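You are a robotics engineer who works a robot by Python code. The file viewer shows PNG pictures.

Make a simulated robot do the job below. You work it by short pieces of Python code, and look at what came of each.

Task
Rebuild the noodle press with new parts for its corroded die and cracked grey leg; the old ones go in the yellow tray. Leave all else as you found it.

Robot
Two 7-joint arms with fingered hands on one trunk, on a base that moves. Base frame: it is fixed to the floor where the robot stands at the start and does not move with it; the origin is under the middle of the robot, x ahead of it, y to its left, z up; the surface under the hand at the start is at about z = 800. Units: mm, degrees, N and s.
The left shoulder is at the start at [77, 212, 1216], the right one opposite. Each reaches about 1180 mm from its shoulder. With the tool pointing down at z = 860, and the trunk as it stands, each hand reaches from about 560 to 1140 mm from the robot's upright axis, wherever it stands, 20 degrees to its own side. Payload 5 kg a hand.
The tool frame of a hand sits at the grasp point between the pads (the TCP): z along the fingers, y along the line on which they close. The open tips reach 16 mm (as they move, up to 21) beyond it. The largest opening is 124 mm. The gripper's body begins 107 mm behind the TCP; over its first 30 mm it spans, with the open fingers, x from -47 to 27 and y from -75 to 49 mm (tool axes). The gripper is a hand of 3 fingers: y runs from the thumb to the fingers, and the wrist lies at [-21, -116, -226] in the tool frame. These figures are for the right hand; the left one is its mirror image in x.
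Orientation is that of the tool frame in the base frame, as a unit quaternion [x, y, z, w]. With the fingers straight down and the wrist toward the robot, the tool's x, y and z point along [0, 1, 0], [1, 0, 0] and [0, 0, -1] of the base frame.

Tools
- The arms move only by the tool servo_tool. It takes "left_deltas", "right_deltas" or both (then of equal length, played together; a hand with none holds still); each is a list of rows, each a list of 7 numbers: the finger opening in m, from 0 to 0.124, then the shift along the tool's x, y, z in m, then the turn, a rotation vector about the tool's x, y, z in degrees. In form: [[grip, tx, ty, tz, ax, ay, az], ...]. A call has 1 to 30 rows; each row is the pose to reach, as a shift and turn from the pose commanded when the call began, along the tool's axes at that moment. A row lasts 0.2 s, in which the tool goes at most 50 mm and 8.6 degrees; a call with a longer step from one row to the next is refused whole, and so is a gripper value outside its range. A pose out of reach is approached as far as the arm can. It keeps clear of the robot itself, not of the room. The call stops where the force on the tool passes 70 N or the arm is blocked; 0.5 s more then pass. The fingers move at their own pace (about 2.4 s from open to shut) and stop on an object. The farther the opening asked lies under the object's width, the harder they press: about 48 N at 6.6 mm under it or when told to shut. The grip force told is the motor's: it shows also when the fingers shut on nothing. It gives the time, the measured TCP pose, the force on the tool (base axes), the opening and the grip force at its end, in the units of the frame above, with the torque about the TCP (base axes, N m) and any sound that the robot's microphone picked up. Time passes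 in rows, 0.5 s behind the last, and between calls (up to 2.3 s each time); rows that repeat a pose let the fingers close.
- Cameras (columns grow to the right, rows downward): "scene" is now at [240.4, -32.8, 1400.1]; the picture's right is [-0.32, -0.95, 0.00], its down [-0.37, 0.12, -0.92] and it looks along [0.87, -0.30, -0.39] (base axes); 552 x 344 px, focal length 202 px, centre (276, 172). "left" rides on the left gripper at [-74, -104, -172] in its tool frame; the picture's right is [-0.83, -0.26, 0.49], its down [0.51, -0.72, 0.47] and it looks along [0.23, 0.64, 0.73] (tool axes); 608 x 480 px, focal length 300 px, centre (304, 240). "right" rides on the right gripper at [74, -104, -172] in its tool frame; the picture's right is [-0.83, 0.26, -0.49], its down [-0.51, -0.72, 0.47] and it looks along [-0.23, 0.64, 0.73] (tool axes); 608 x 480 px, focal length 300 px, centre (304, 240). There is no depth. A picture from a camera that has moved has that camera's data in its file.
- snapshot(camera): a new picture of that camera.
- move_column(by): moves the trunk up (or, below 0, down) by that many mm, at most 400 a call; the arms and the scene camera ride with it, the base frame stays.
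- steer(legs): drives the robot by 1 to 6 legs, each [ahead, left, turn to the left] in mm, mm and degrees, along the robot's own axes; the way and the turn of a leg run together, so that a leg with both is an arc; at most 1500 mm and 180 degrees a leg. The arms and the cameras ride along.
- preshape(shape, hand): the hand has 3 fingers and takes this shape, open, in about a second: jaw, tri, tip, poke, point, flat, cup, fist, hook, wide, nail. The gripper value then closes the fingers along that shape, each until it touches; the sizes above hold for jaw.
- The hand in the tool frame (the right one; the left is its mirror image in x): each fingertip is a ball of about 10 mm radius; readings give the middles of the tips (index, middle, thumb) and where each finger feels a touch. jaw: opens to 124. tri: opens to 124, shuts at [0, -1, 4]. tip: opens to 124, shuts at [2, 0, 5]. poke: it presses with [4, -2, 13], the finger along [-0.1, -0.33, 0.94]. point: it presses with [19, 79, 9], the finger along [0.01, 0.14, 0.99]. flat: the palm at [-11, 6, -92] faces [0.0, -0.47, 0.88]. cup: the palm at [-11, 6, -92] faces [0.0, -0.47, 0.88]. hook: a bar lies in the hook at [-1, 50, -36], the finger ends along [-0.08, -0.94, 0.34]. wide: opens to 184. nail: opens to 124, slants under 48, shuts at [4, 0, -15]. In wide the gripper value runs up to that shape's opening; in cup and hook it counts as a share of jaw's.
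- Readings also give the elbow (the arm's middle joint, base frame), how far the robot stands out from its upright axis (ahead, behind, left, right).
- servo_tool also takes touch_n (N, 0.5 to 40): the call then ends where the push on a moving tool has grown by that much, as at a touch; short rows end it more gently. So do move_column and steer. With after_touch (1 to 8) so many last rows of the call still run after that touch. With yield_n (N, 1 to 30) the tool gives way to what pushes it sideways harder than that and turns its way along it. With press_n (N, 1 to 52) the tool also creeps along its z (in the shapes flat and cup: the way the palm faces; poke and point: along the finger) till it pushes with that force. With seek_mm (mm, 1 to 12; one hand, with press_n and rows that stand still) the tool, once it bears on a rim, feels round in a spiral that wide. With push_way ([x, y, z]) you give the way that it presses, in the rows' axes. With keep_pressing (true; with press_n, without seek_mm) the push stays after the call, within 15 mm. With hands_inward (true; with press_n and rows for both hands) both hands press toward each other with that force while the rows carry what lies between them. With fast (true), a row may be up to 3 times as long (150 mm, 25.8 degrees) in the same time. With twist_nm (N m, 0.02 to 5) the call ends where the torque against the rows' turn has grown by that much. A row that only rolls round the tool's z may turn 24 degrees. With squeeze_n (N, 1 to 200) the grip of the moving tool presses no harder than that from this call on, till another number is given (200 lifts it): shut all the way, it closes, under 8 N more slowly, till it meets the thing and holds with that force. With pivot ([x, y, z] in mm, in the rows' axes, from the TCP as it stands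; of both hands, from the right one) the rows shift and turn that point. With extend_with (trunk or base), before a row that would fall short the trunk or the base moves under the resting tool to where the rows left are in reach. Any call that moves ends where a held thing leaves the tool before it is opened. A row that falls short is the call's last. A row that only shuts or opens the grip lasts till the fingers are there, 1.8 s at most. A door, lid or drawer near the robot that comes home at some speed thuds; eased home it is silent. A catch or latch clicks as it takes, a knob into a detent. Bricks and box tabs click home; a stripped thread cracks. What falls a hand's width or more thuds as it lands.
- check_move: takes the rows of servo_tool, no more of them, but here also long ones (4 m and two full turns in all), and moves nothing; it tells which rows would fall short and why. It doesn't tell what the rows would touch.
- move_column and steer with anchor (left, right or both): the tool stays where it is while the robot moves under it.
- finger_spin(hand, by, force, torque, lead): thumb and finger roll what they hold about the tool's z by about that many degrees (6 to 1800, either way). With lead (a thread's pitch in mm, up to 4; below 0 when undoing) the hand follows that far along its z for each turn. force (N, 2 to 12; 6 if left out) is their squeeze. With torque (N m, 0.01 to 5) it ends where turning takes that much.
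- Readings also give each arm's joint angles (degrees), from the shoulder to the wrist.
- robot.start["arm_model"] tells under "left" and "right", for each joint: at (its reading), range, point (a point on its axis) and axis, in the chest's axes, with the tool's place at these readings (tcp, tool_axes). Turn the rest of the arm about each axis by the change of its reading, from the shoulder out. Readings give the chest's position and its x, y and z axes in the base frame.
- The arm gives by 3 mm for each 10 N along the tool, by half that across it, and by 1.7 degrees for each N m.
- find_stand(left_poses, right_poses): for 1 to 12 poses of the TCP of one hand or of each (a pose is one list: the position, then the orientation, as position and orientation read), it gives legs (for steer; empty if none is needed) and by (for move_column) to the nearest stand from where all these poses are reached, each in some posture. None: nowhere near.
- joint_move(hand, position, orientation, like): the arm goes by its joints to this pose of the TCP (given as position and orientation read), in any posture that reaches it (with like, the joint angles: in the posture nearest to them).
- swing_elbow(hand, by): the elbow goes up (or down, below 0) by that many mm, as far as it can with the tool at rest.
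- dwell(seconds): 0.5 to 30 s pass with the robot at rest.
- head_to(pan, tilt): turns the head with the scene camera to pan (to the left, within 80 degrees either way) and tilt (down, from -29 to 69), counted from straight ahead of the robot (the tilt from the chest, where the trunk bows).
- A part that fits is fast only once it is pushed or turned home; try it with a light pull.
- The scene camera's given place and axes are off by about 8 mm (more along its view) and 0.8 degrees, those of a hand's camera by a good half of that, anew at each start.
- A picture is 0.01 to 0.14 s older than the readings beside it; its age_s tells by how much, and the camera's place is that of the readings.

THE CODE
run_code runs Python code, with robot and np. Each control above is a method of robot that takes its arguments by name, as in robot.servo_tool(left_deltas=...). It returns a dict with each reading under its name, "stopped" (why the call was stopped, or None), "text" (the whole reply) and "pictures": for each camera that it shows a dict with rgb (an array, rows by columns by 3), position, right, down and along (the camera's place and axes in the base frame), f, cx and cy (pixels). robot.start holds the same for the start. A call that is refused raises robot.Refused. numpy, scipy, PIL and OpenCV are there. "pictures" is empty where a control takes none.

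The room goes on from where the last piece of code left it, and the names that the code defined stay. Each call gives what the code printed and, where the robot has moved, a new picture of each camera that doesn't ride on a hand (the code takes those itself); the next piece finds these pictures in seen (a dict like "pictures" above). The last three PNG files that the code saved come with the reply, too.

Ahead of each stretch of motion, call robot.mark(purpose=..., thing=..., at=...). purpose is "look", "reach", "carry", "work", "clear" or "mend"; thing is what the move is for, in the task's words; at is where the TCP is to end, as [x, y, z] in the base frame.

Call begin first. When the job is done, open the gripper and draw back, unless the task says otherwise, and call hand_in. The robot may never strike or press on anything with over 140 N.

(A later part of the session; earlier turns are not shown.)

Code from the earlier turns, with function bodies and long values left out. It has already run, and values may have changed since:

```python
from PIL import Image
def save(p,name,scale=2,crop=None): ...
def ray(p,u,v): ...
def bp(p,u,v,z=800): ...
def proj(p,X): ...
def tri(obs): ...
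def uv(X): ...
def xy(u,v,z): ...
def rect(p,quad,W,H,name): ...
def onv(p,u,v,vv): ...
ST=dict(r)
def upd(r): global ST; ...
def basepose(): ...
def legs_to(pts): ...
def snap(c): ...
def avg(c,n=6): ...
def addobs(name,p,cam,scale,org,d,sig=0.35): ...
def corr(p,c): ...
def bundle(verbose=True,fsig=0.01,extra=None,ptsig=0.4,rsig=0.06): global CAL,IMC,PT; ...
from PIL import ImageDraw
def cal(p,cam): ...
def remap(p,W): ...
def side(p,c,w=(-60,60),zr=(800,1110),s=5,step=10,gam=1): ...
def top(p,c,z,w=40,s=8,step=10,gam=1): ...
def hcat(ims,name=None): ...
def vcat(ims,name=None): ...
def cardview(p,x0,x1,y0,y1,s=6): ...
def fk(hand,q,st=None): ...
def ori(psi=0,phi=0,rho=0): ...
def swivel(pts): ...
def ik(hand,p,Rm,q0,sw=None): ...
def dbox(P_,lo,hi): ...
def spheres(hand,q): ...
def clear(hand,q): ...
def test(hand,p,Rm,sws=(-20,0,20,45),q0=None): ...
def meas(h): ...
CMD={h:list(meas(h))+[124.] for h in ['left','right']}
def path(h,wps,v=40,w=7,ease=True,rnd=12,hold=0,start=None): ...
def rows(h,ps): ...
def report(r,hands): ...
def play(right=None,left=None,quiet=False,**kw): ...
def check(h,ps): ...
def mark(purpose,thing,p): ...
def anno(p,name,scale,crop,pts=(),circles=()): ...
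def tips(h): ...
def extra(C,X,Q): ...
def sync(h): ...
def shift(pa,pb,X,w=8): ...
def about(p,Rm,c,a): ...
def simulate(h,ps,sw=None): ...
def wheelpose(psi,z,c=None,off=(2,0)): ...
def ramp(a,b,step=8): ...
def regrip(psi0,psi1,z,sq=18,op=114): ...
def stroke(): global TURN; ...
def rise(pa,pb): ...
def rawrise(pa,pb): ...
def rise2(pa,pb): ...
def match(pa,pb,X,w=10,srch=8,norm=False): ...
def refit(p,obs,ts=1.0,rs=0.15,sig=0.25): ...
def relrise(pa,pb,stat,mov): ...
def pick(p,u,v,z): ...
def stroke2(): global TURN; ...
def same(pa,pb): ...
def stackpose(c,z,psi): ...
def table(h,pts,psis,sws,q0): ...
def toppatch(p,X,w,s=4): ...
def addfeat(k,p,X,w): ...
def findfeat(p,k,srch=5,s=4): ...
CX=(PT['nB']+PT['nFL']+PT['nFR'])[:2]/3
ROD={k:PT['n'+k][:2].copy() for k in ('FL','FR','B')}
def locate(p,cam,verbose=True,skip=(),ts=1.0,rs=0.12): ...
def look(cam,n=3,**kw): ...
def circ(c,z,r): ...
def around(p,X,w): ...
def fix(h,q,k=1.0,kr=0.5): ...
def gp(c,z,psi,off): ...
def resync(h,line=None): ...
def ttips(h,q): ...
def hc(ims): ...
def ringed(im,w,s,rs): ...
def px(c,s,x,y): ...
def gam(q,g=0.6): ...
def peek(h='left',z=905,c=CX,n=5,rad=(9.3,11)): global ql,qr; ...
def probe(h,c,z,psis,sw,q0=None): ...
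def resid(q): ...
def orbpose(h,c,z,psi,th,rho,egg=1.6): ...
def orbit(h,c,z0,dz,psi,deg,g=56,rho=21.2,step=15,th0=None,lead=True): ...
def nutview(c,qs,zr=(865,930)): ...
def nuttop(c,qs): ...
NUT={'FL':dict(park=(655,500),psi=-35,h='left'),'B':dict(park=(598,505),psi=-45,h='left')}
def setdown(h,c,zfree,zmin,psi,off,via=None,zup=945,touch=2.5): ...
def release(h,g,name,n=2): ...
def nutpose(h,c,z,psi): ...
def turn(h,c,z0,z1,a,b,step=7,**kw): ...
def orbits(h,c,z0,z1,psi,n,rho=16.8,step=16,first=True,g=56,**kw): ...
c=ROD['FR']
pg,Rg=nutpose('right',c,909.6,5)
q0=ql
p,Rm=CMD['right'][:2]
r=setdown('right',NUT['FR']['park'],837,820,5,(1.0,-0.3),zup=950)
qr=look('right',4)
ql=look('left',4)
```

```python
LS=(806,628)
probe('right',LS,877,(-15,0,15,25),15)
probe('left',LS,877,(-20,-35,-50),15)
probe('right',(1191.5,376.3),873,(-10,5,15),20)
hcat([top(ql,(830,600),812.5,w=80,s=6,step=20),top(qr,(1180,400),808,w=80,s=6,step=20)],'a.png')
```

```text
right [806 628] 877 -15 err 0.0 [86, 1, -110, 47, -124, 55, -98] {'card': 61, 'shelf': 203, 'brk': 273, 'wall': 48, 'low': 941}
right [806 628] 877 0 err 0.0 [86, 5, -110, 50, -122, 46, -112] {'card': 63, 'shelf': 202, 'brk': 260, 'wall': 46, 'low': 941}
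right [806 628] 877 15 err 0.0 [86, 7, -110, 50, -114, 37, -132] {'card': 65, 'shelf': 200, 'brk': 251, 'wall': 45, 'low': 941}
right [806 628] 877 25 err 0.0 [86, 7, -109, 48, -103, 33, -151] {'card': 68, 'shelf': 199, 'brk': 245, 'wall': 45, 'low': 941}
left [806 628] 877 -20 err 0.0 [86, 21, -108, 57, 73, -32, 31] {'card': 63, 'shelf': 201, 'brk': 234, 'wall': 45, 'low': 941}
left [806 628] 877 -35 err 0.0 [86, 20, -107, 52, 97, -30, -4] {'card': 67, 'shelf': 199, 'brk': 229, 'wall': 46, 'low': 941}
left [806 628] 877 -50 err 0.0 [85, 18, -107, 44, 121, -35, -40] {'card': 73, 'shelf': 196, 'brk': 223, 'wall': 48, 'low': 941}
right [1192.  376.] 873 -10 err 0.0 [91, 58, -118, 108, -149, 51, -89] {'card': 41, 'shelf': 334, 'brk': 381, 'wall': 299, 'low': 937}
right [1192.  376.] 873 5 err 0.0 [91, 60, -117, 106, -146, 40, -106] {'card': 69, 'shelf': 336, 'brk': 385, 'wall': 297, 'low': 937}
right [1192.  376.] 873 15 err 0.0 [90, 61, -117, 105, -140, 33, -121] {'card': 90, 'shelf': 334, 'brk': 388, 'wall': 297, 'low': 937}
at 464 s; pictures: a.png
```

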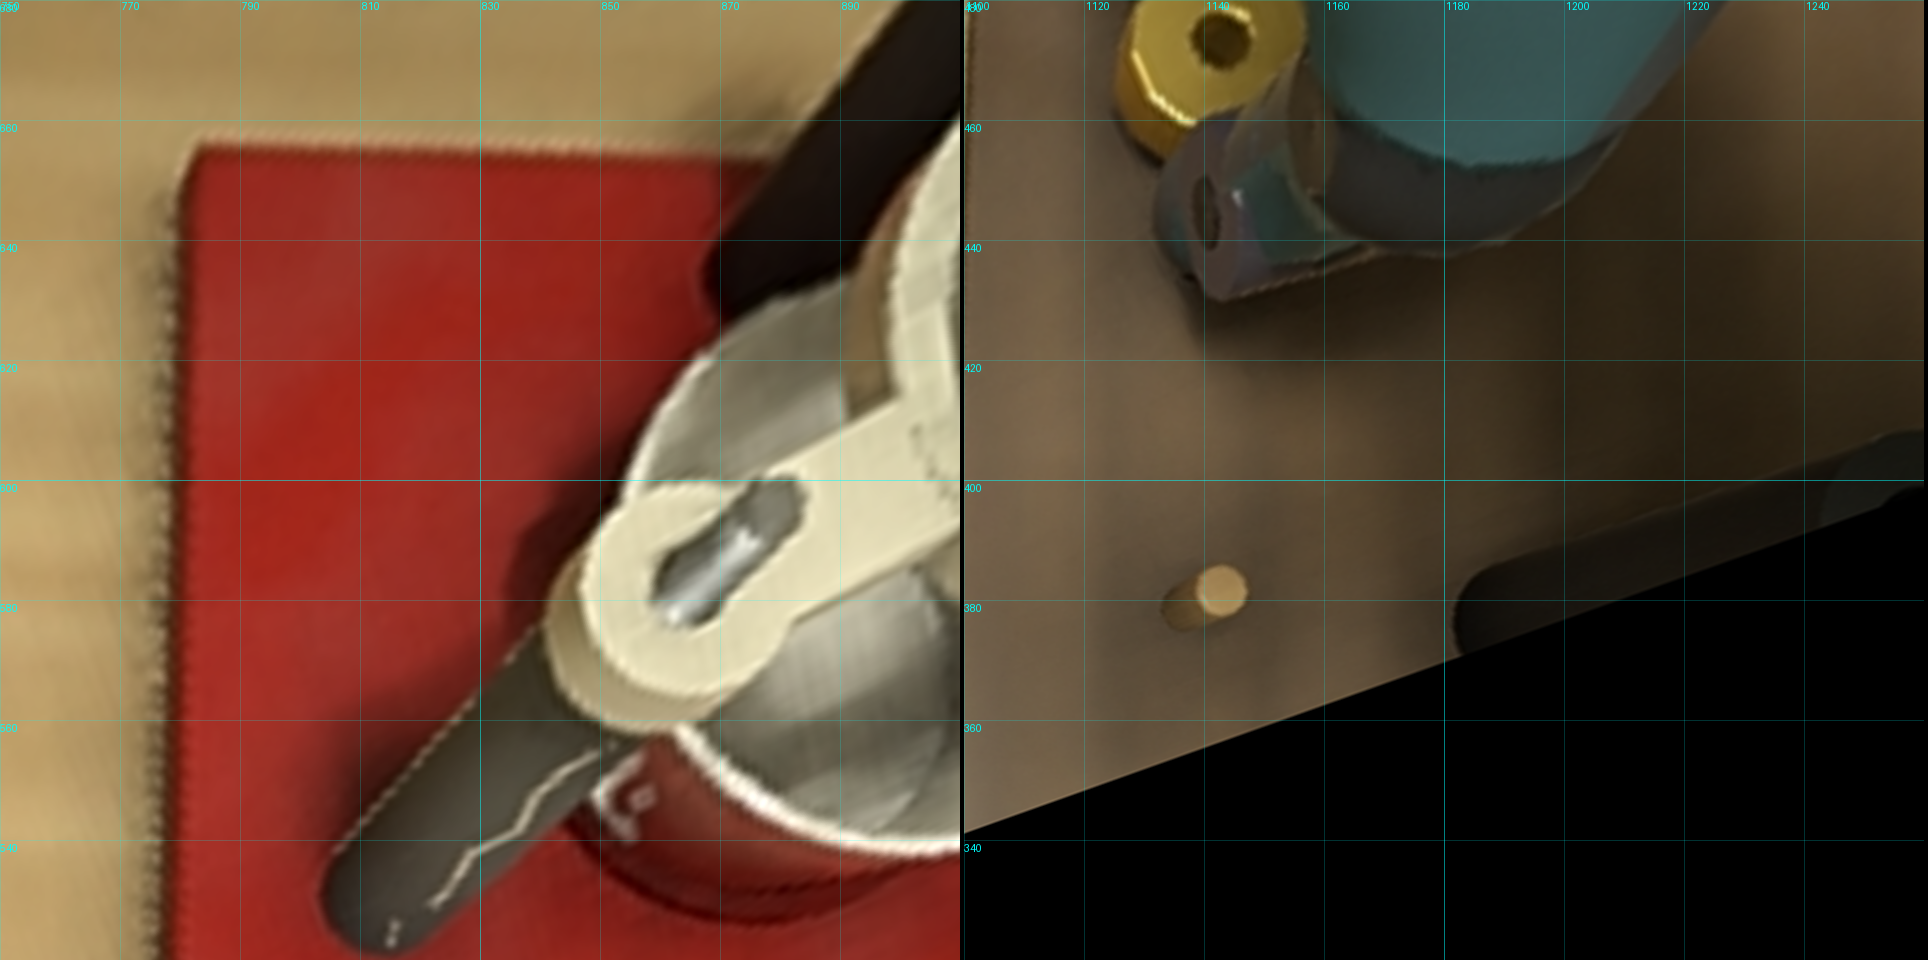

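```python
LS=(808,622);NL=(1191.5,376.3)
release('right',38,'front right brass nut')
NUT['FR'].update(cmd=CMD['right'][0].copy(),m=meas('right')[0].copy(),pic=look('right',4))
p,Rm=CMD['right'][:2]
pg,Rg=nutpose('right',NL,903,12)
mark('reach','new black leg',(pg[0],pg[1],873))
ps=path('right',[(p+[0,0,35],Rm,38,20),((1160,430,915),ori(8),36,28),((pg[0],pg[1],915),Rg,34,22),(pg,Rg,34,10)],rnd=8,hold=1)
simulate('right',ps)
r=play(right=ps)
qr=look('right',5);print(qr['true'],CMD['right'][0]);T=ttips('right',qr);print(T[0],T[2],(T[0]+T[2])/2)
hcat([anno(gam(qr,.5),None,6,around(qr,(NL[0],NL[1],870),80),circles=[circ(NL,879.3,10),circ(NL,808,10)]),top(qr,NL,879.3,w=20,s=16,step=5,gam=.45)],'a.png')
```

```text
locate right 7 res 0.20 tcp corr [ 0.2 -0.4  0.1] rot [-0.01, 0.03, 0.0]
right n 11 worst {'card': 37, 'shelf': 272, 'brk': 318, 'wall': 211, 'low': 896} ikerr 0.0 qend [  98.   61. -123.  107. -139.   35. -115.]
t 467.8 stopped None
  > right joints allow a turn about the tool's z of: [330.0, -20.0]
right pos [1191.9  378.   902. ] -cmd [-0.5  1.2 -1. ] rot [-0.05, 0.1, 0.03] F [1.3 0.3 0.9] T [0.01, 0.01, 0.0] gap 35.3 grip 0.0
   tips [[1.8, 26.8, 5.5], [-12.6, -3.5, -57.9], [0.3, -28.2, 3.6]] q [96, 61, -121, 107, -139, 35, -116] sw 21 {'card': 87, 'shelf': 309, 'brk': 365, 'wall': 295, 'low': 967} chest [ 881.  -285.2 1379.2]
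locate right 10 res 0.22 tcp corr [ 0.4 -1.  -0.2] rot [0.0, -0.02, -0.08]
[1192.3  377.   901.8] [1192.4  376.8  903. ]
[1184.9  402.9  896.3] [1197.9  349.4  898.2] [1191.4  376.1  897.3]
at 468 s; pictures: scene, a.png
```

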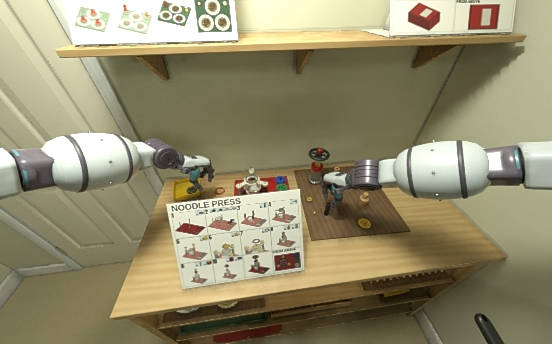

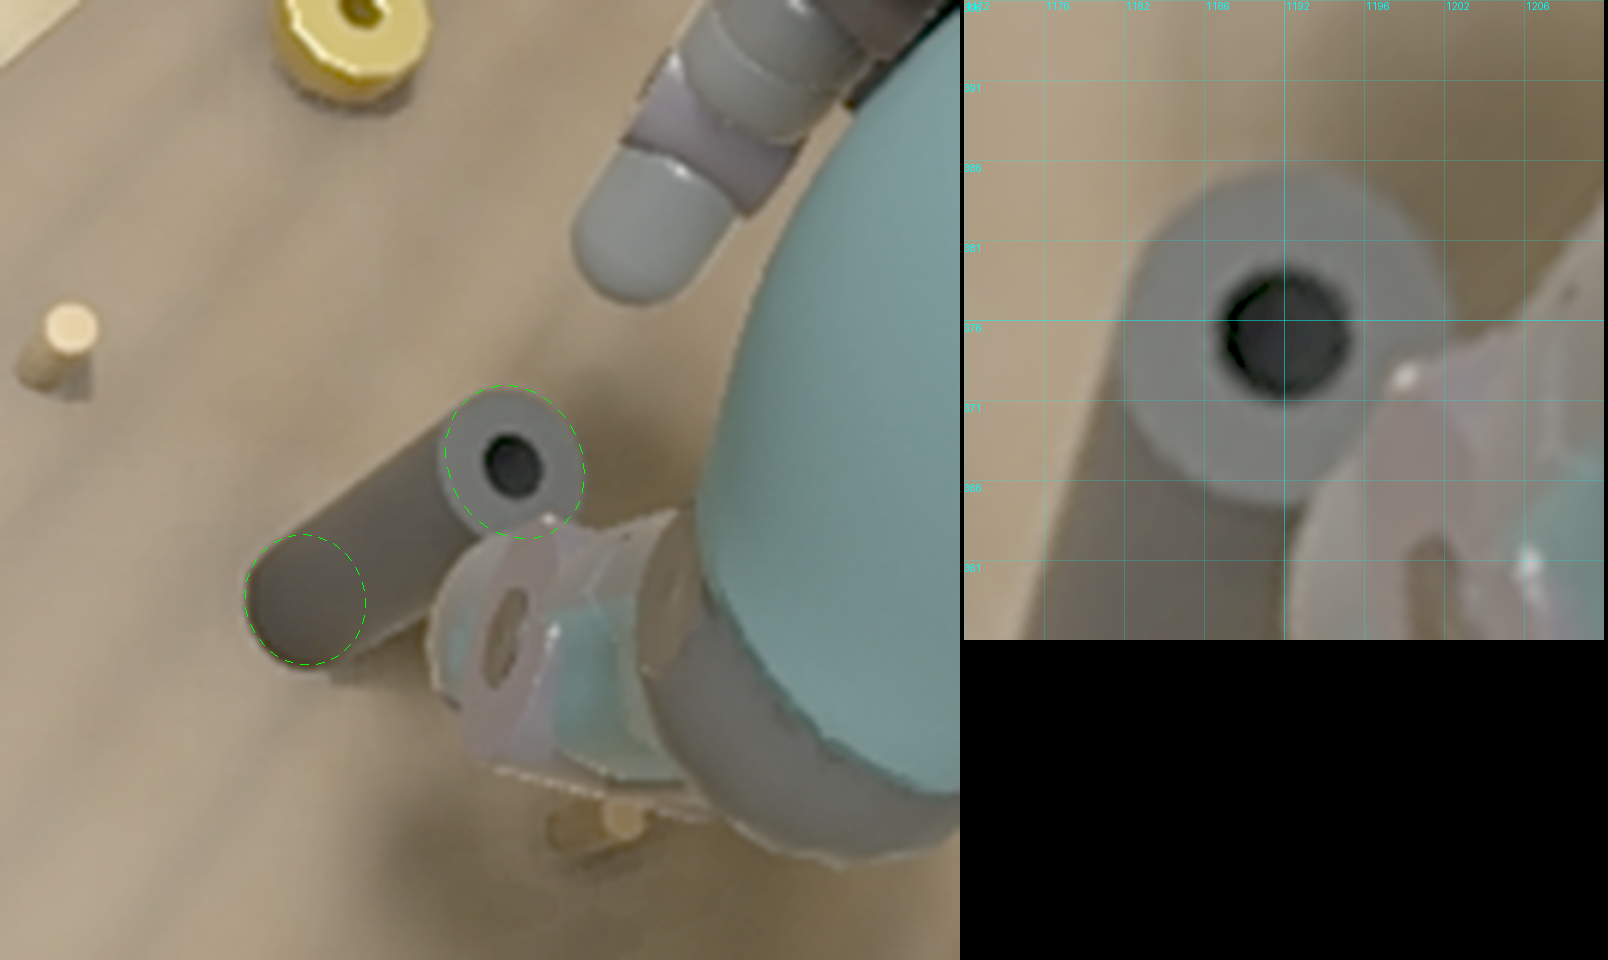

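```python
def gp2(c,zt,psi,off,rho):
    """zt: height of the line between the tips; off: its middle in the tool frame"""
    Rm=ori(psi,0,rho);return np.array([c[0],c[1],zt])-Rm@np.array(off),Rm
ROFF=(1.3,-0.5,4.2);LOFF=(-1.3,-0.5,4.3)
NL=(1191.5,375.7)
fix('right',qr)
pg,Rg=gp2(NL,868,12,ROFF,-3.3)
r=play(right=path('right',[(pg+[0,0,12],Rg,32,9),(pg,Rg,28,6)],rnd=0)+[(pg,Rg,0)]*3,squeeze_n=8)
mark('carry','new black leg',(LS[0],LS[1],876))
r=play(right=path('right',[(pg+[0,0,26],Rg,0)],v=5),touch_n=5)
if r['stopped']: resync('right')
qr=look('right',5);print(qr['true'],CMD['right'][0]);T=ttips('right',qr);print(T[0],T[2],(T[0]+T[2])/2)
dz=qr['true'][2]-pg[2]
anno(gam(qr,.5),'a.png',6,around(qr,(NL[0],NL[1],870),80),circles=[circ(NL,879+dz,10),circ(NL,808+dz,10)])
```

```text
t 471.1 stopped None
  > left_mean force: [0.44, -0.05, 0.15]
  > right_mean force: [-0.12, 0.22, 0.59]
  > right_touch: [[1.7, 10.6, 4.9], -, [1.0, -8.5, 3.8]]
  > right joints allow a turn about the tool's z of: [330.0, -20.0]
right pos [1193.2  375.9  873.5] -cmd [ 0.5 -0.3  1.3] rot [-0.26, 0.25, 0.02] F [-0.4  0.1  0.5] T [-0.01, 0.02, 0.01] gap 14.3 grip 7.6
   tips [[2.7, 17.4, 5.3], [-11.7, -4.6, -67.3], [0.5, -17.5, 3.3]] q [90, 62, -118, 106, -149, 33, -110] sw 21 {'card': 89, 'shelf': 346, 'brk': 399, 'wall': 302, 'low': 937} chest [ 880.9 -285.2 1379.2]
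t 472.9 stopped None
  > right_touch: [[0.6, 10.7, 5.0], -, [0.1, -8.3, 4.6]]
  > right joints allow a turn about the tool's z of: [330.0, -20.0]
right pos [1192.5  376.1  898.7] -cmd [-0.2 -0.1  0.5] rot [-0.26, 0.26, -0.09] F [-1.  -0.7 -0.3] T [-0.01, 0.0, -0.02] gap 14.2 grip 8.0
   tips [[2.7, 17.4, 5.3], [-12.1, -4.2, -71.0], [0.5, -17.5, 3.3]] q [94, 63, -119, 108, -146, 34, -111] sw 20 {'card': 92, 'shelf': 325, 'brk': 381, 'wall': 302, 'low': 963} chest [ 880.9 -284.7 1378.9]
locate right 9 res 0.16 tcp corr [ 1.3 -0.   0. ] rot [-0.03, 0.09, -0.02]
[1193.8  376.1  898.7] [1192.7  376.2  898.2]
[1187.5  392.8  894.4] [1196.8  359.1  894.5] [1192.1  376.   894.5]
at 473 s; pictures: scene, a.png
```

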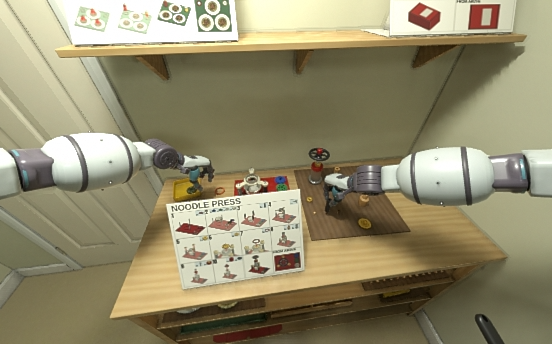

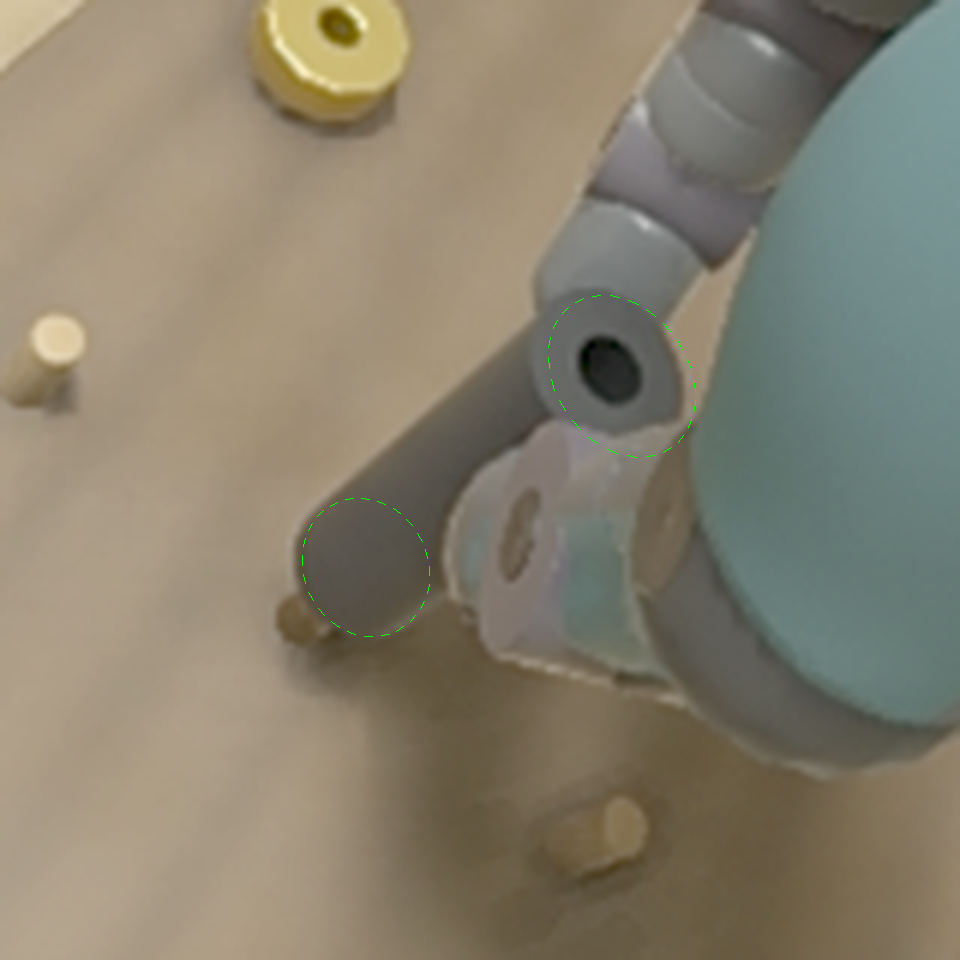

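```python
def armgap(ps,h,sw=None):
    o='left' if h=='right' else 'right';co,ro=spheres(o,ST[o+'_joint angles']);q=ST[h+'_joint angles'];sw=swivel(fk(h,q)[0]) if sw is None else sw;m=1e9
    for p,Rm,g in ps:
        q,e=ik(h,p,Rm,q,sw);c_,r_=spheres(h,q);m=min(m,(np.linalg.norm(c_[:,None]-co[None],axis=2)-r_[:,None]-ro[None]).min())
    print('gap to other arm %.0f'%m);return m
p0,R0=CMD['right'][:2];p,Rg=gp2(LS,886,18,ROFF,-3.3)
ps=path('right',[((1170,392,960),R0,0,22),((1060,462,998),None,0,34),((p[0]+10,p[1]-6,998),Rg,0,34),((p[0],p[1],950),Rg,0,24),(p,Rg,0,16)],rnd=8,hold=1)
simulate('right',ps);m=armgap(ps,'right');check('right',ps)
if m>15:
    r=play(right=ps)
    peek('right',z=850,c=LS)
    hcat([side(ql,LS,w=(-40,40),zr=(800,920),s=8),top(qr,LS,886+11,w=30,s=10,step=5,gam=.5)],'b.png')
```

```text
right n 24 worst {'card': 59, 'shelf': 115, 'brk': 166, 'wall': 56, 'low': 955} ikerr 0.0 qend [  90.    9. -115.   56. -117.   32. -127.]
gap to other arm 48
every row is in reach
right fingertips at the last pose, as now bent (base frame): [[1023.0, 50.0, 888.0], [1029.0, 21.0, 962.0], [1015.0, 16.0, 887.0]]
t 478.0 stopped None
  > right_touch: [[0.3, 11.4, 5.5], -, [0.6, -8.4, 4.3]]
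  > right joints allow a turn about the tool's z of: [80.0, -10.0]
right pos [809.3 620.7 891.7] -cmd [ 0.2 -2.   1.5] rot [-0.22, 0.08, -0.16] F [-0.5 -0.7 -0.5] T [-0.0, -0.01, 0.0] gap 15.3 grip 8.4
   tips [[2.7, 17.4, 5.3], [-12.2, -3.5, -71.8], [-1.5, -17.1, 2.8]] q [88, 9, -112, 55, -118, 34, -128] sw 18 {'card': 70, 'shelf': 193, 'brk': 242, 'wall': 56, 'low': 954} chest [ 881.  -285.4 1379.3]
locate left 5 res 0.09 tcp corr [ 1.2 -1.5 -0.4] rot [0.04, 0.17, 0.05]
locate right too few []
true [809.3 620.7 891.7] cmd [809.2 622.6 890.2] tips [801.3 636.7 887.4] [815.9 605.  888. ] mid [808.6 620.9 887.7]
touch [[0.3, 11.4, 5.5], None, [0.6, -8.4, 4.3]] [array([805.5, 631.7, 886.8]), None, array([811.2, 612.7, 887. ])]
at 478 s; pictures: scene, a.png, b.png
```

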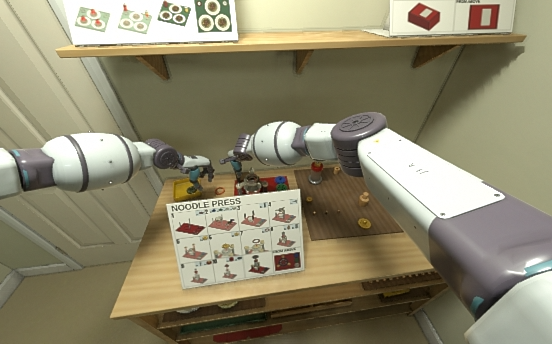

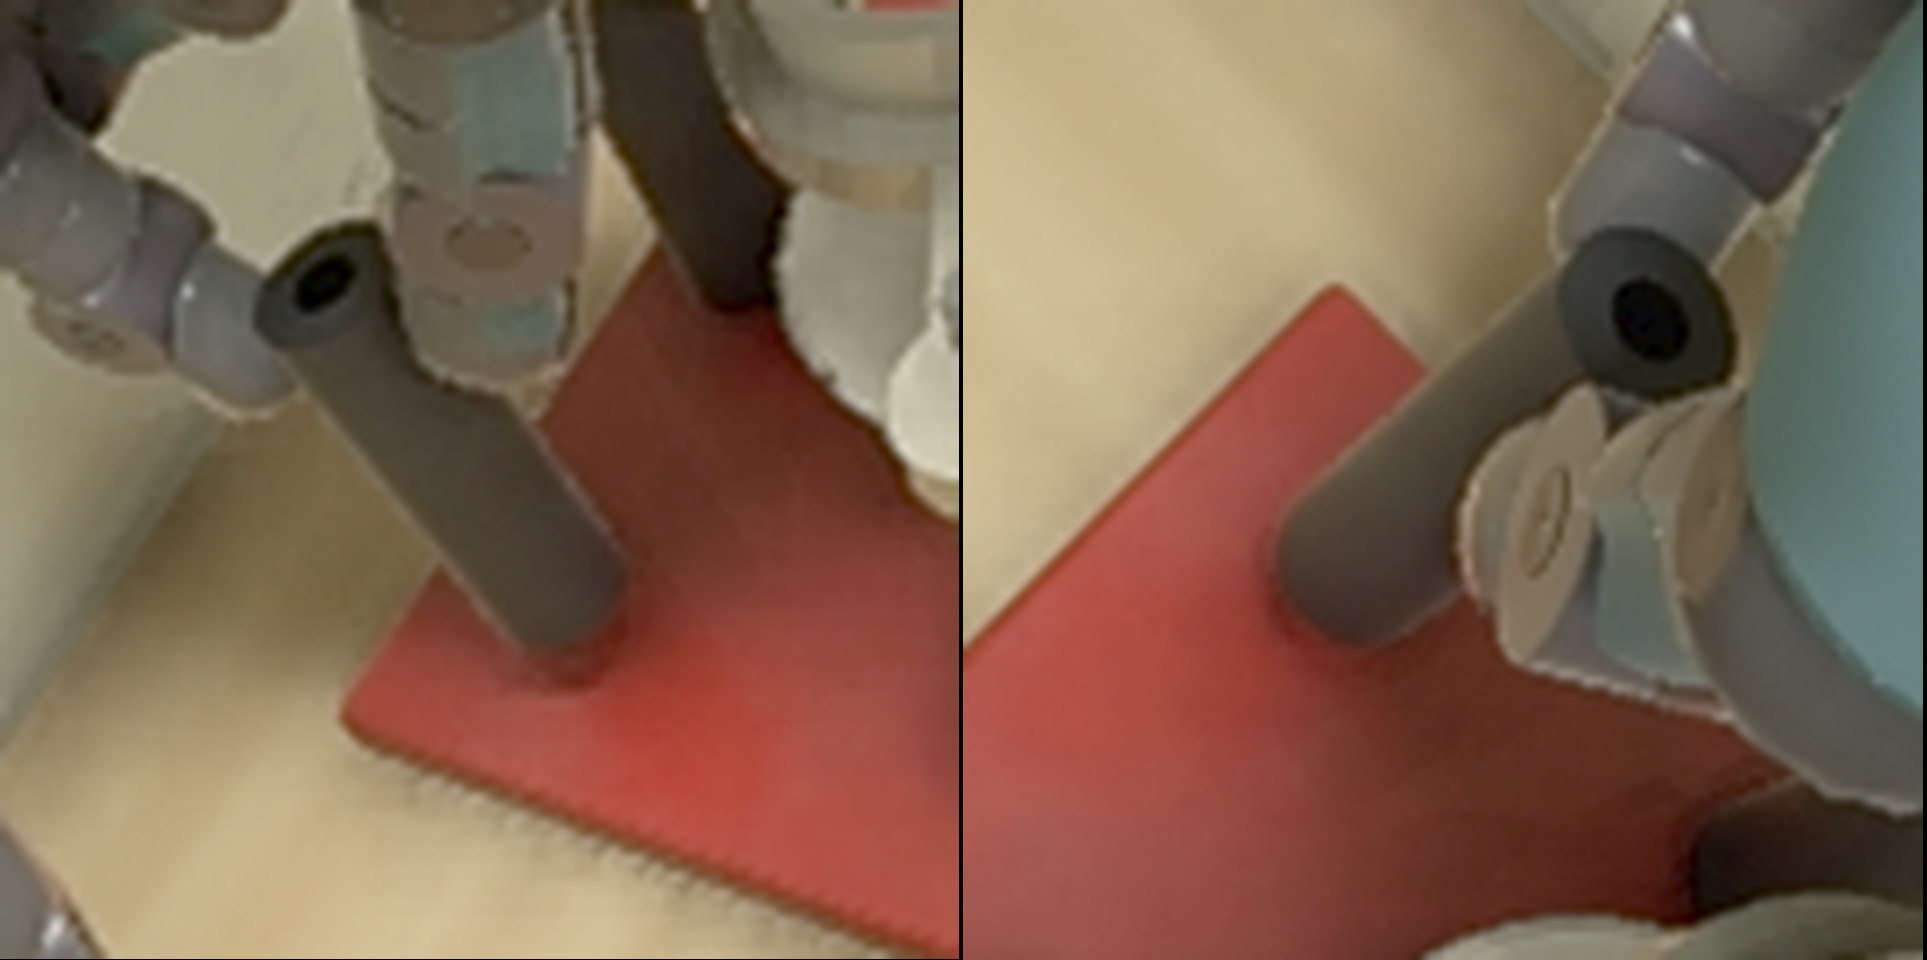

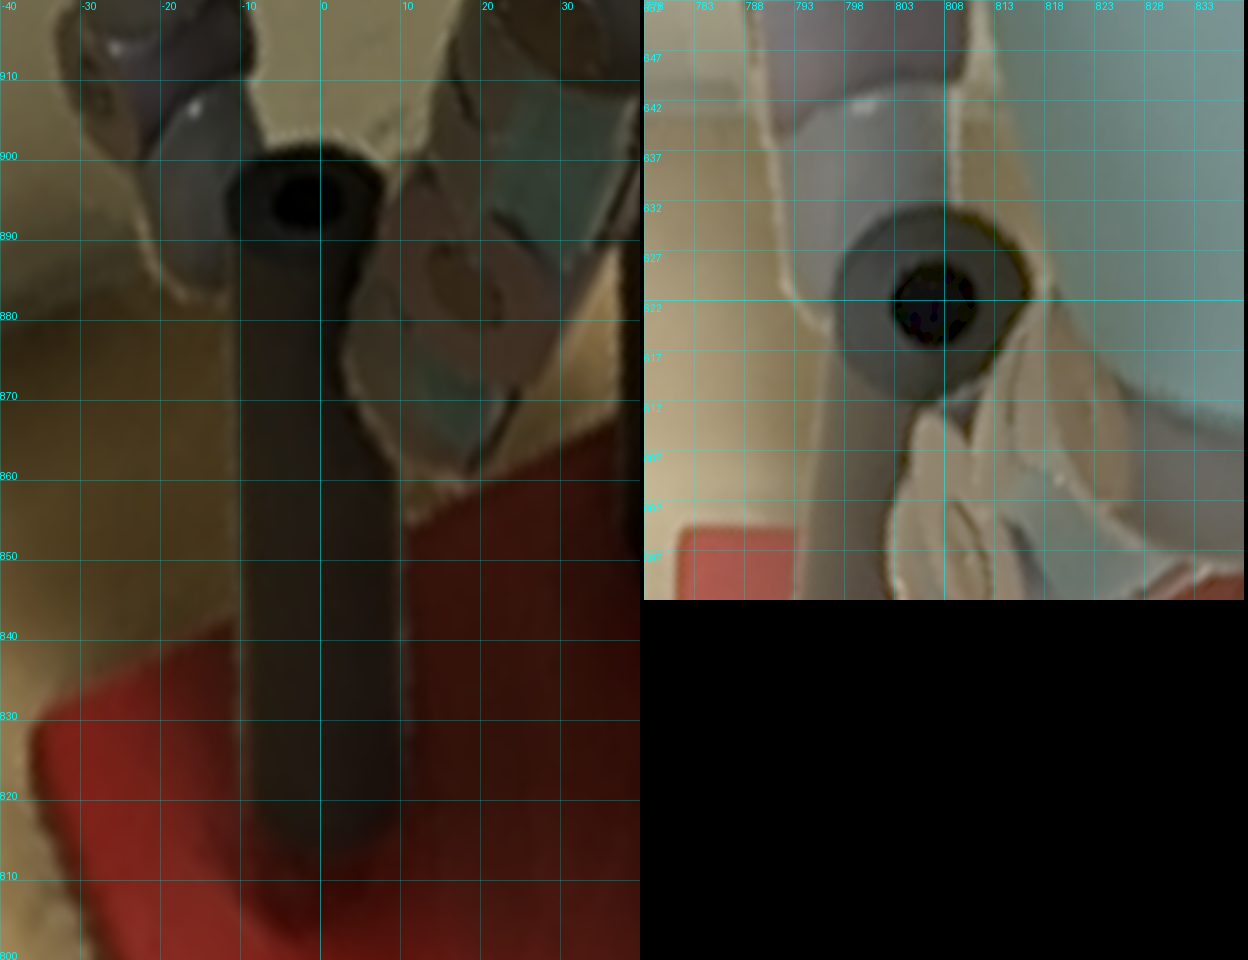

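```python
p,Rm=CMD['right'][:2]
r=play(right=path('right',[((p[0],p[1],882),Rm,0,3),((p[0],p[1],872),Rm,0,1.3)],ease=False,rnd=0),touch_n=2.5)
if r['stopped']: resync('right')
ql=look('left',4);a=side(ql,LS,w=(-40,40),zr=(795,915),s=8)
a.save('b.png');print(meas('right')[0])
```

```text
t 480.6 stopped stopped in row 10 (right hand): the force on the tool changed by as much as was asked; the commanded pose now lies on the row's line, as far along as the tool got
  > right_touch: [[0.6, 10.8, 5.0], -, [1.0, -9.0, 3.4]]
  > right joints allow a turn about the tool's z of: [70.0, -10.0]
  > stopped in row 10 (right hand): the force on the tool changed by as much as was asked; the commanded pose now lies on the row's line, as far along as the tool got
right pos [807.7 622.1 879.6] -cmd [-1.5 -0.5  7.6] rot [-0.22, 0.08, -0.16] F [ 0.1 -0.   1.5] T [0.02, -0.02, 0.03] gap 15.2 grip 8.2
   tips [[2.7, 17.4, 5.3], [-12.2, -3.5, -71.8], [-1.5, -17.1, 2.8]] q [87, 9, -112, 54, -118, 33, -129] sw 18 {'card': 61, 'shelf': 203, 'brk': 250, 'wall': 55, 'low': 941} chest [ 880.9 -285.3 1379.2]
locate left 5 res 0.08 tcp corr [ 1.1 -1.5 -0.4] rot [0.03, 0.15, 0.03]
[807.7 622.1 879.6]
at 481 s; pictures: scene, b.png
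```

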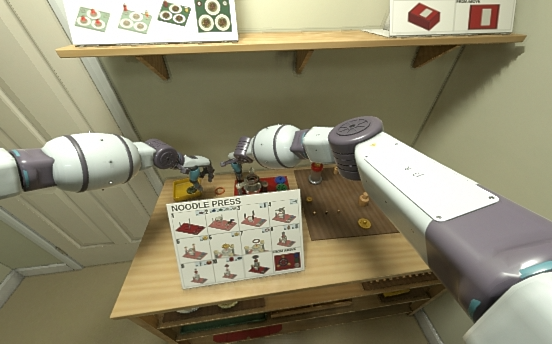

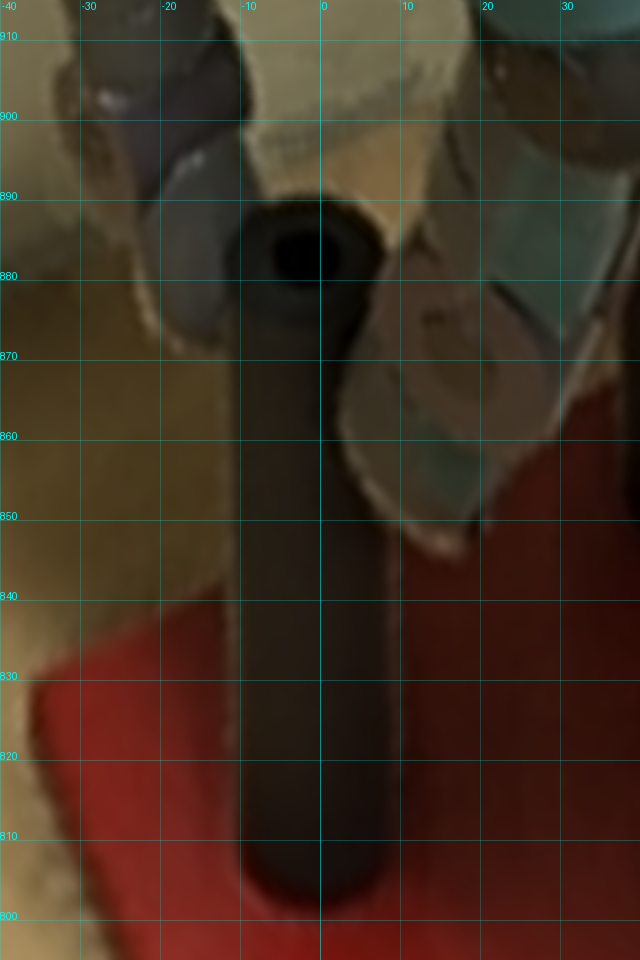

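```python
p,Rm=CMD['right'][:2]
mark('clear','new black leg',p+[0,0,45])
r=play(right=[(p,Rm,19),(p,Rm,23),(p,Rm,28),(p,Rm,33)],quiet=True)
ql=look('left',3);a=side(ql,LS,w=(-40,40),zr=(795,915),s=8)
SOFF=(0.2,-0.7,4.0)
pg,Rg=gp2(CX,925,28.6,SOFF,-1)
mark('reach','spider plate of the press',(pg[0],pg[1],890))
ps=path('right',[(p+[0,0,40],Rm,34,16),(p+[8,-6,58],Rm,44,16),(pg+[0,0,10],Rg,88,22),(pg,Rg,88,10)],rnd=6,hold=1)
simulate('right',ps);armgap(ps,'right')
r=play(right=ps)
peek('right',z=900,c=CX)
hcat([a,side(ql,LS,w=(-40,40),zr=(795,915),s=8),ringed(top(qr,CX,890,w=50,s=9,gam=.7),50,9,(37.5,))],'b.png')
```

```text
locate left 5 res 0.08 tcp corr [ 1.1 -1.5 -0.4] rot [0.03, 0.17, 0.05]
right n 11 worst {'card': 67, 'shelf': 159, 'brk': 202, 'wall': 56, 'low': 950} ikerr 0.0 qend [  93.   22. -112.   73. -113.   33. -140.]
gap to other arm 48
t 485.2 stopped None
  > right joints allow a turn about the tool's z of: [130.0, -10.0]
right pos [872.6 564.7 926.5] -cmd [-2.4  0.3 -2.5] rot [-0.38, 0.24, -0.14] F [-0.3  0.  -0.7] T [0.03, 0.01, 0.0] gap 87.6 grip 0.0
   tips [[0.0, 53.0, 4.2], [-13.1, -4.9, -57.1], [0.4, -53.6, 2.1]] q [93, 22, -113, 73, -112, 32, -140] sw 18 {'card': 91, 'shelf': 172, 'brk': 211, 'wall': 110, 'low': 989} chest [ 881.  -285.5 1379.3]
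locate left 5 res 0.05 tcp corr [ 0.2 -0.8 -0.3] rot [-0.01, 0.07, 0.03]
locate right 5 res 0.14 tcp corr [ 0.2 -1.8  0.4] rot [-0.04, -0.1, -0.03]
true [872.8 562.9 926.9] cmd [875.  564.5 929. ] tips [847.5 609.5 923.4] [897.9 515.6 924.1] mid [872.7 562.6 923.7]
touch [[0.6, 10.8, 5.0], None, [1.0, -9.0, 3.4]] [array([867. , 572.2, 922.1]), None, array([876.1, 554.5, 923.4])]
at 485 s; pictures: scene, a.png
```

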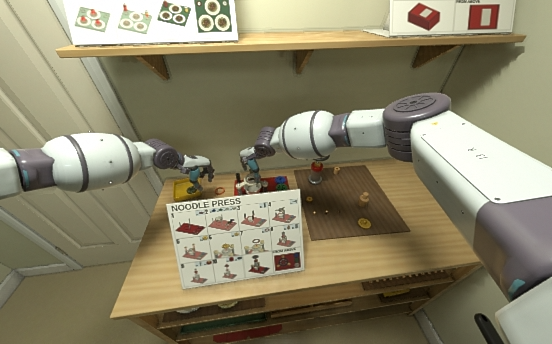

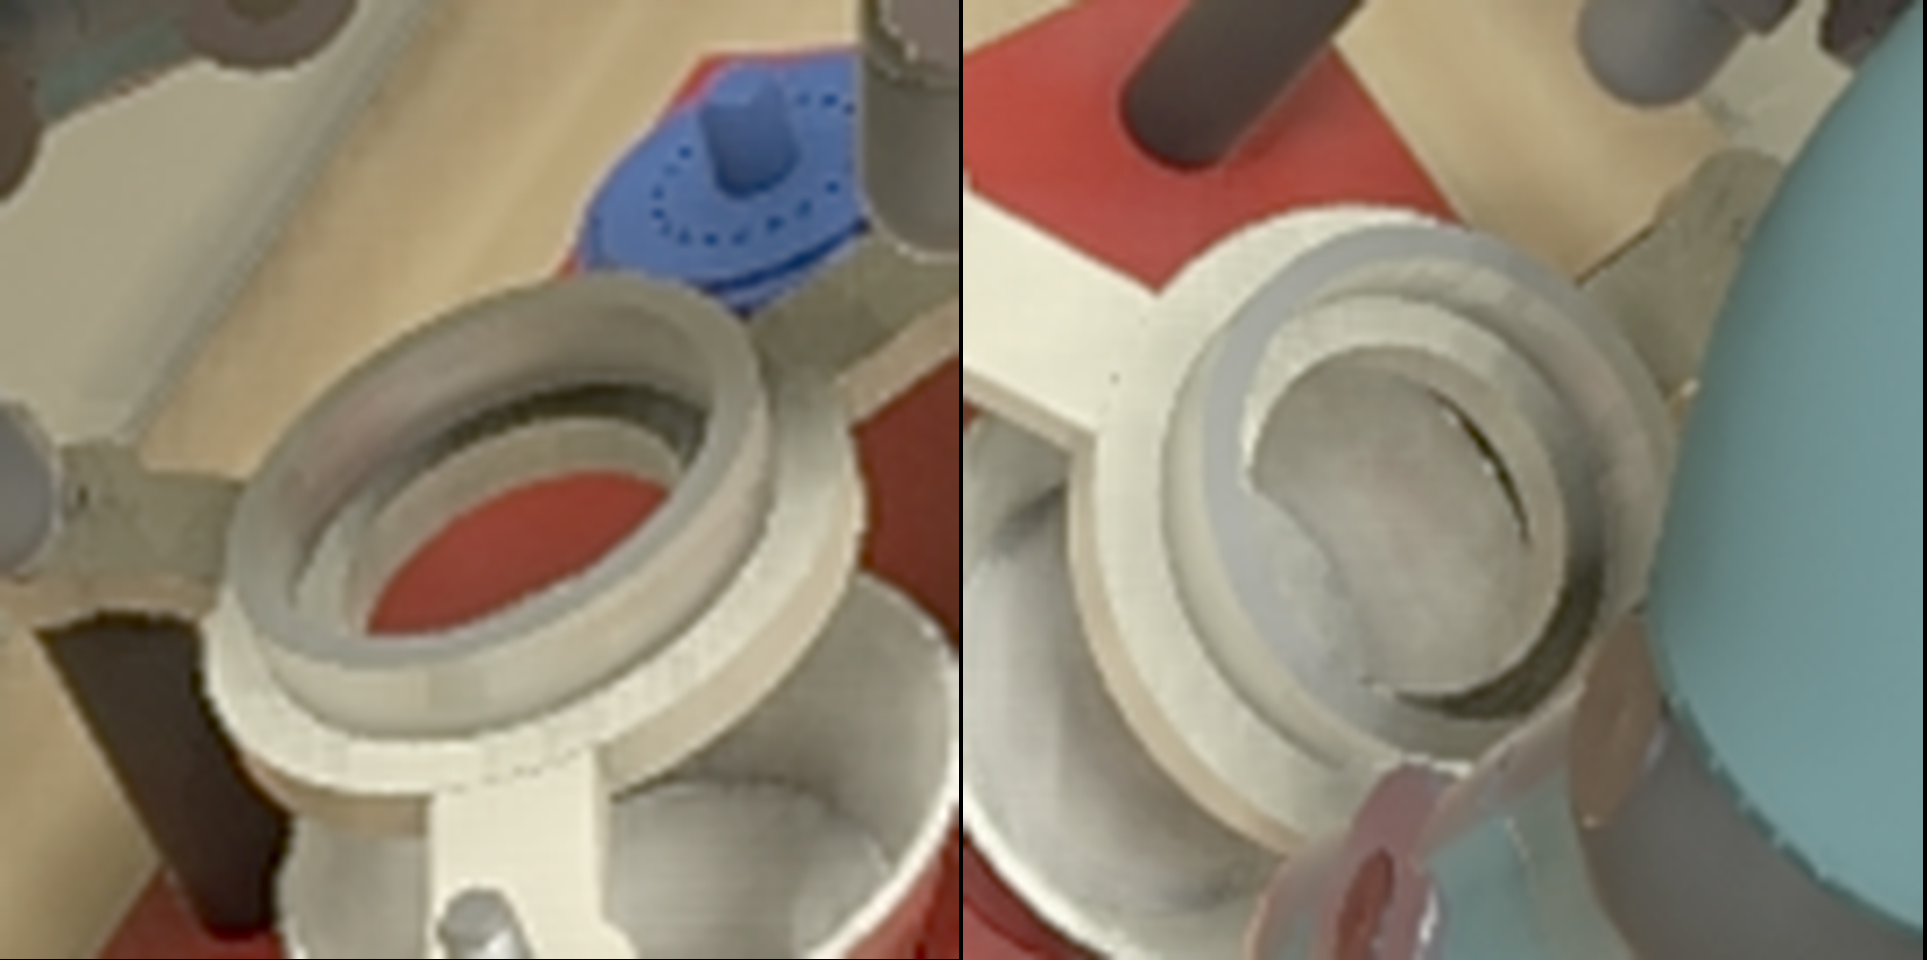

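```python
T=ttips('right',qr)
im=ringed(top(qr,CX,890,w=90,s=5,step=20,gam=.7),90,5,(37.5,));D=ImageDraw.Draw(im)
for t in (T[0],T[2]):
    x,y=(t[0]-CX[0]+90)*5,(CX[1]-t[1]+90)*5;D.ellipse([x-50,y-50,x+50,y+50],outline='red')
hcat([side(ql,LS,w=(-30,30),zr=(795,915),s=7),im,ringed(top(ql,CX,890,w=45,s=7,gam=.7),45,7,(37.5,))],'b.png')
```

```text
at 485 s; pictures: b.png
```

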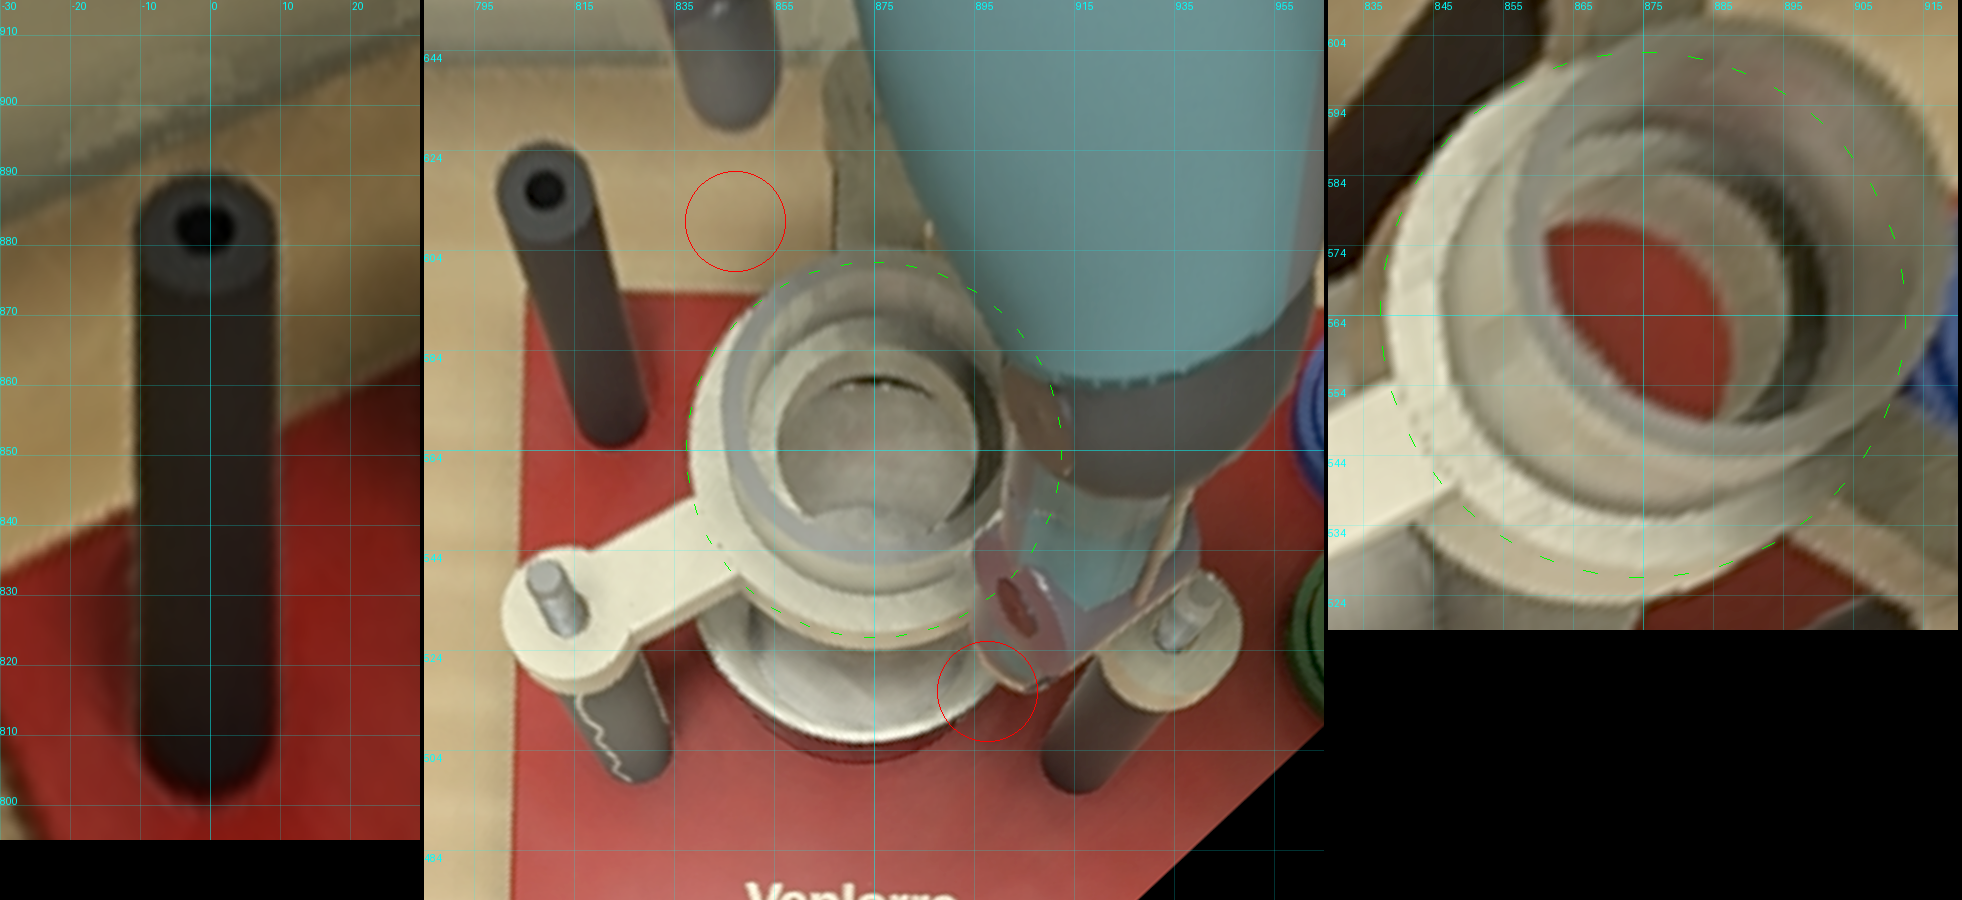

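```python
fix('right',qr)
SPC=(875.4,563.9)
pg,Rg=gp2(SPC,886,28.6,SOFF,-1)
r=play(right=path('right',[(pg+[0,0,14],Rg,86,10),(pg,Rg,83,6)],rnd=0,hold=1),quiet=True)
qr=look('right',3);print(qr['true'],pg);e=pg-qr['true']
if np.linalg.norm(e)>1.5: CMD['right'][0]=CMD['right'][0]-0.7*e
r=play(right=[(pg,Rg,0)]*3,squeeze_n=12)
peek('right',z=895,c=CX);IMC['Rspheld']=qr;IMC['Lspheld']=ql
SPD=dict(true=qr['true'].copy(),R=qr['R'].copy(),cmd=[x.copy() for x in CMD['right'][:2]])
```

```text
locate right 5 res 0.13 tcp corr [ 0.  -2.2 -1.5] rot [-0.04, -0.15, 0.0]
[874.7 564.8 889.7] [875.3 564.5 890. ]
t 488.5 stopped None
  > left_mean force: [-0.22, -0.06, 0.06]
  > right_mean force: [-0.11, -0.04, -0.01]
  > right_touch: [[2.0, 35.5, 5.8], -, [2.0, -38.5, 3.7]]
  > right joints allow a turn about the tool's z of: [120.0, 0.0]
right pos [876.4 566.1 889.5] -cmd [ 1.1  1.6 -0.5] rot [-0.32, 0.14, -0.14] F [-0.1  0.   0. ] T [-0.02, -0.05, -0.01] gap 67.5 grip 11.6
   tips [[0.3, 43.5, 4.9], [-13.6, -4.9, -64.9], [0.1, -45.5, 2.9]] q [90, 21, -113, 70, -113, 30, -140] sw 18 {'card': 66, 'shelf': 196, 'brk': 232, 'wall': 108, 'low': 954} chest [ 881.  -285.  1379.2]
locate left 5 res 0.06 tcp corr [ 0.2 -0.8 -0.3] rot [-0.01, 0.06, 0.03]
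locate right 5 res 0.24 tcp corr [-0.8 -1.2 -1.4] rot [0.03, -0.25, -0.05]
true [875.6 565.  888.1] cmd [875.3 564.5 890. ] tips [854.6 603.1 883.8] [897.2 524.9 884.6] mid [875.9 564.  884.2]
touch [[2.0, 35.5, 5.8], None, [2.0, -38.5, 3.7]] [array([856.9, 595.3, 882.8]), None, array([892.2, 530.2, 883.9])]
at 489 s; pictures: scene, a.png
```

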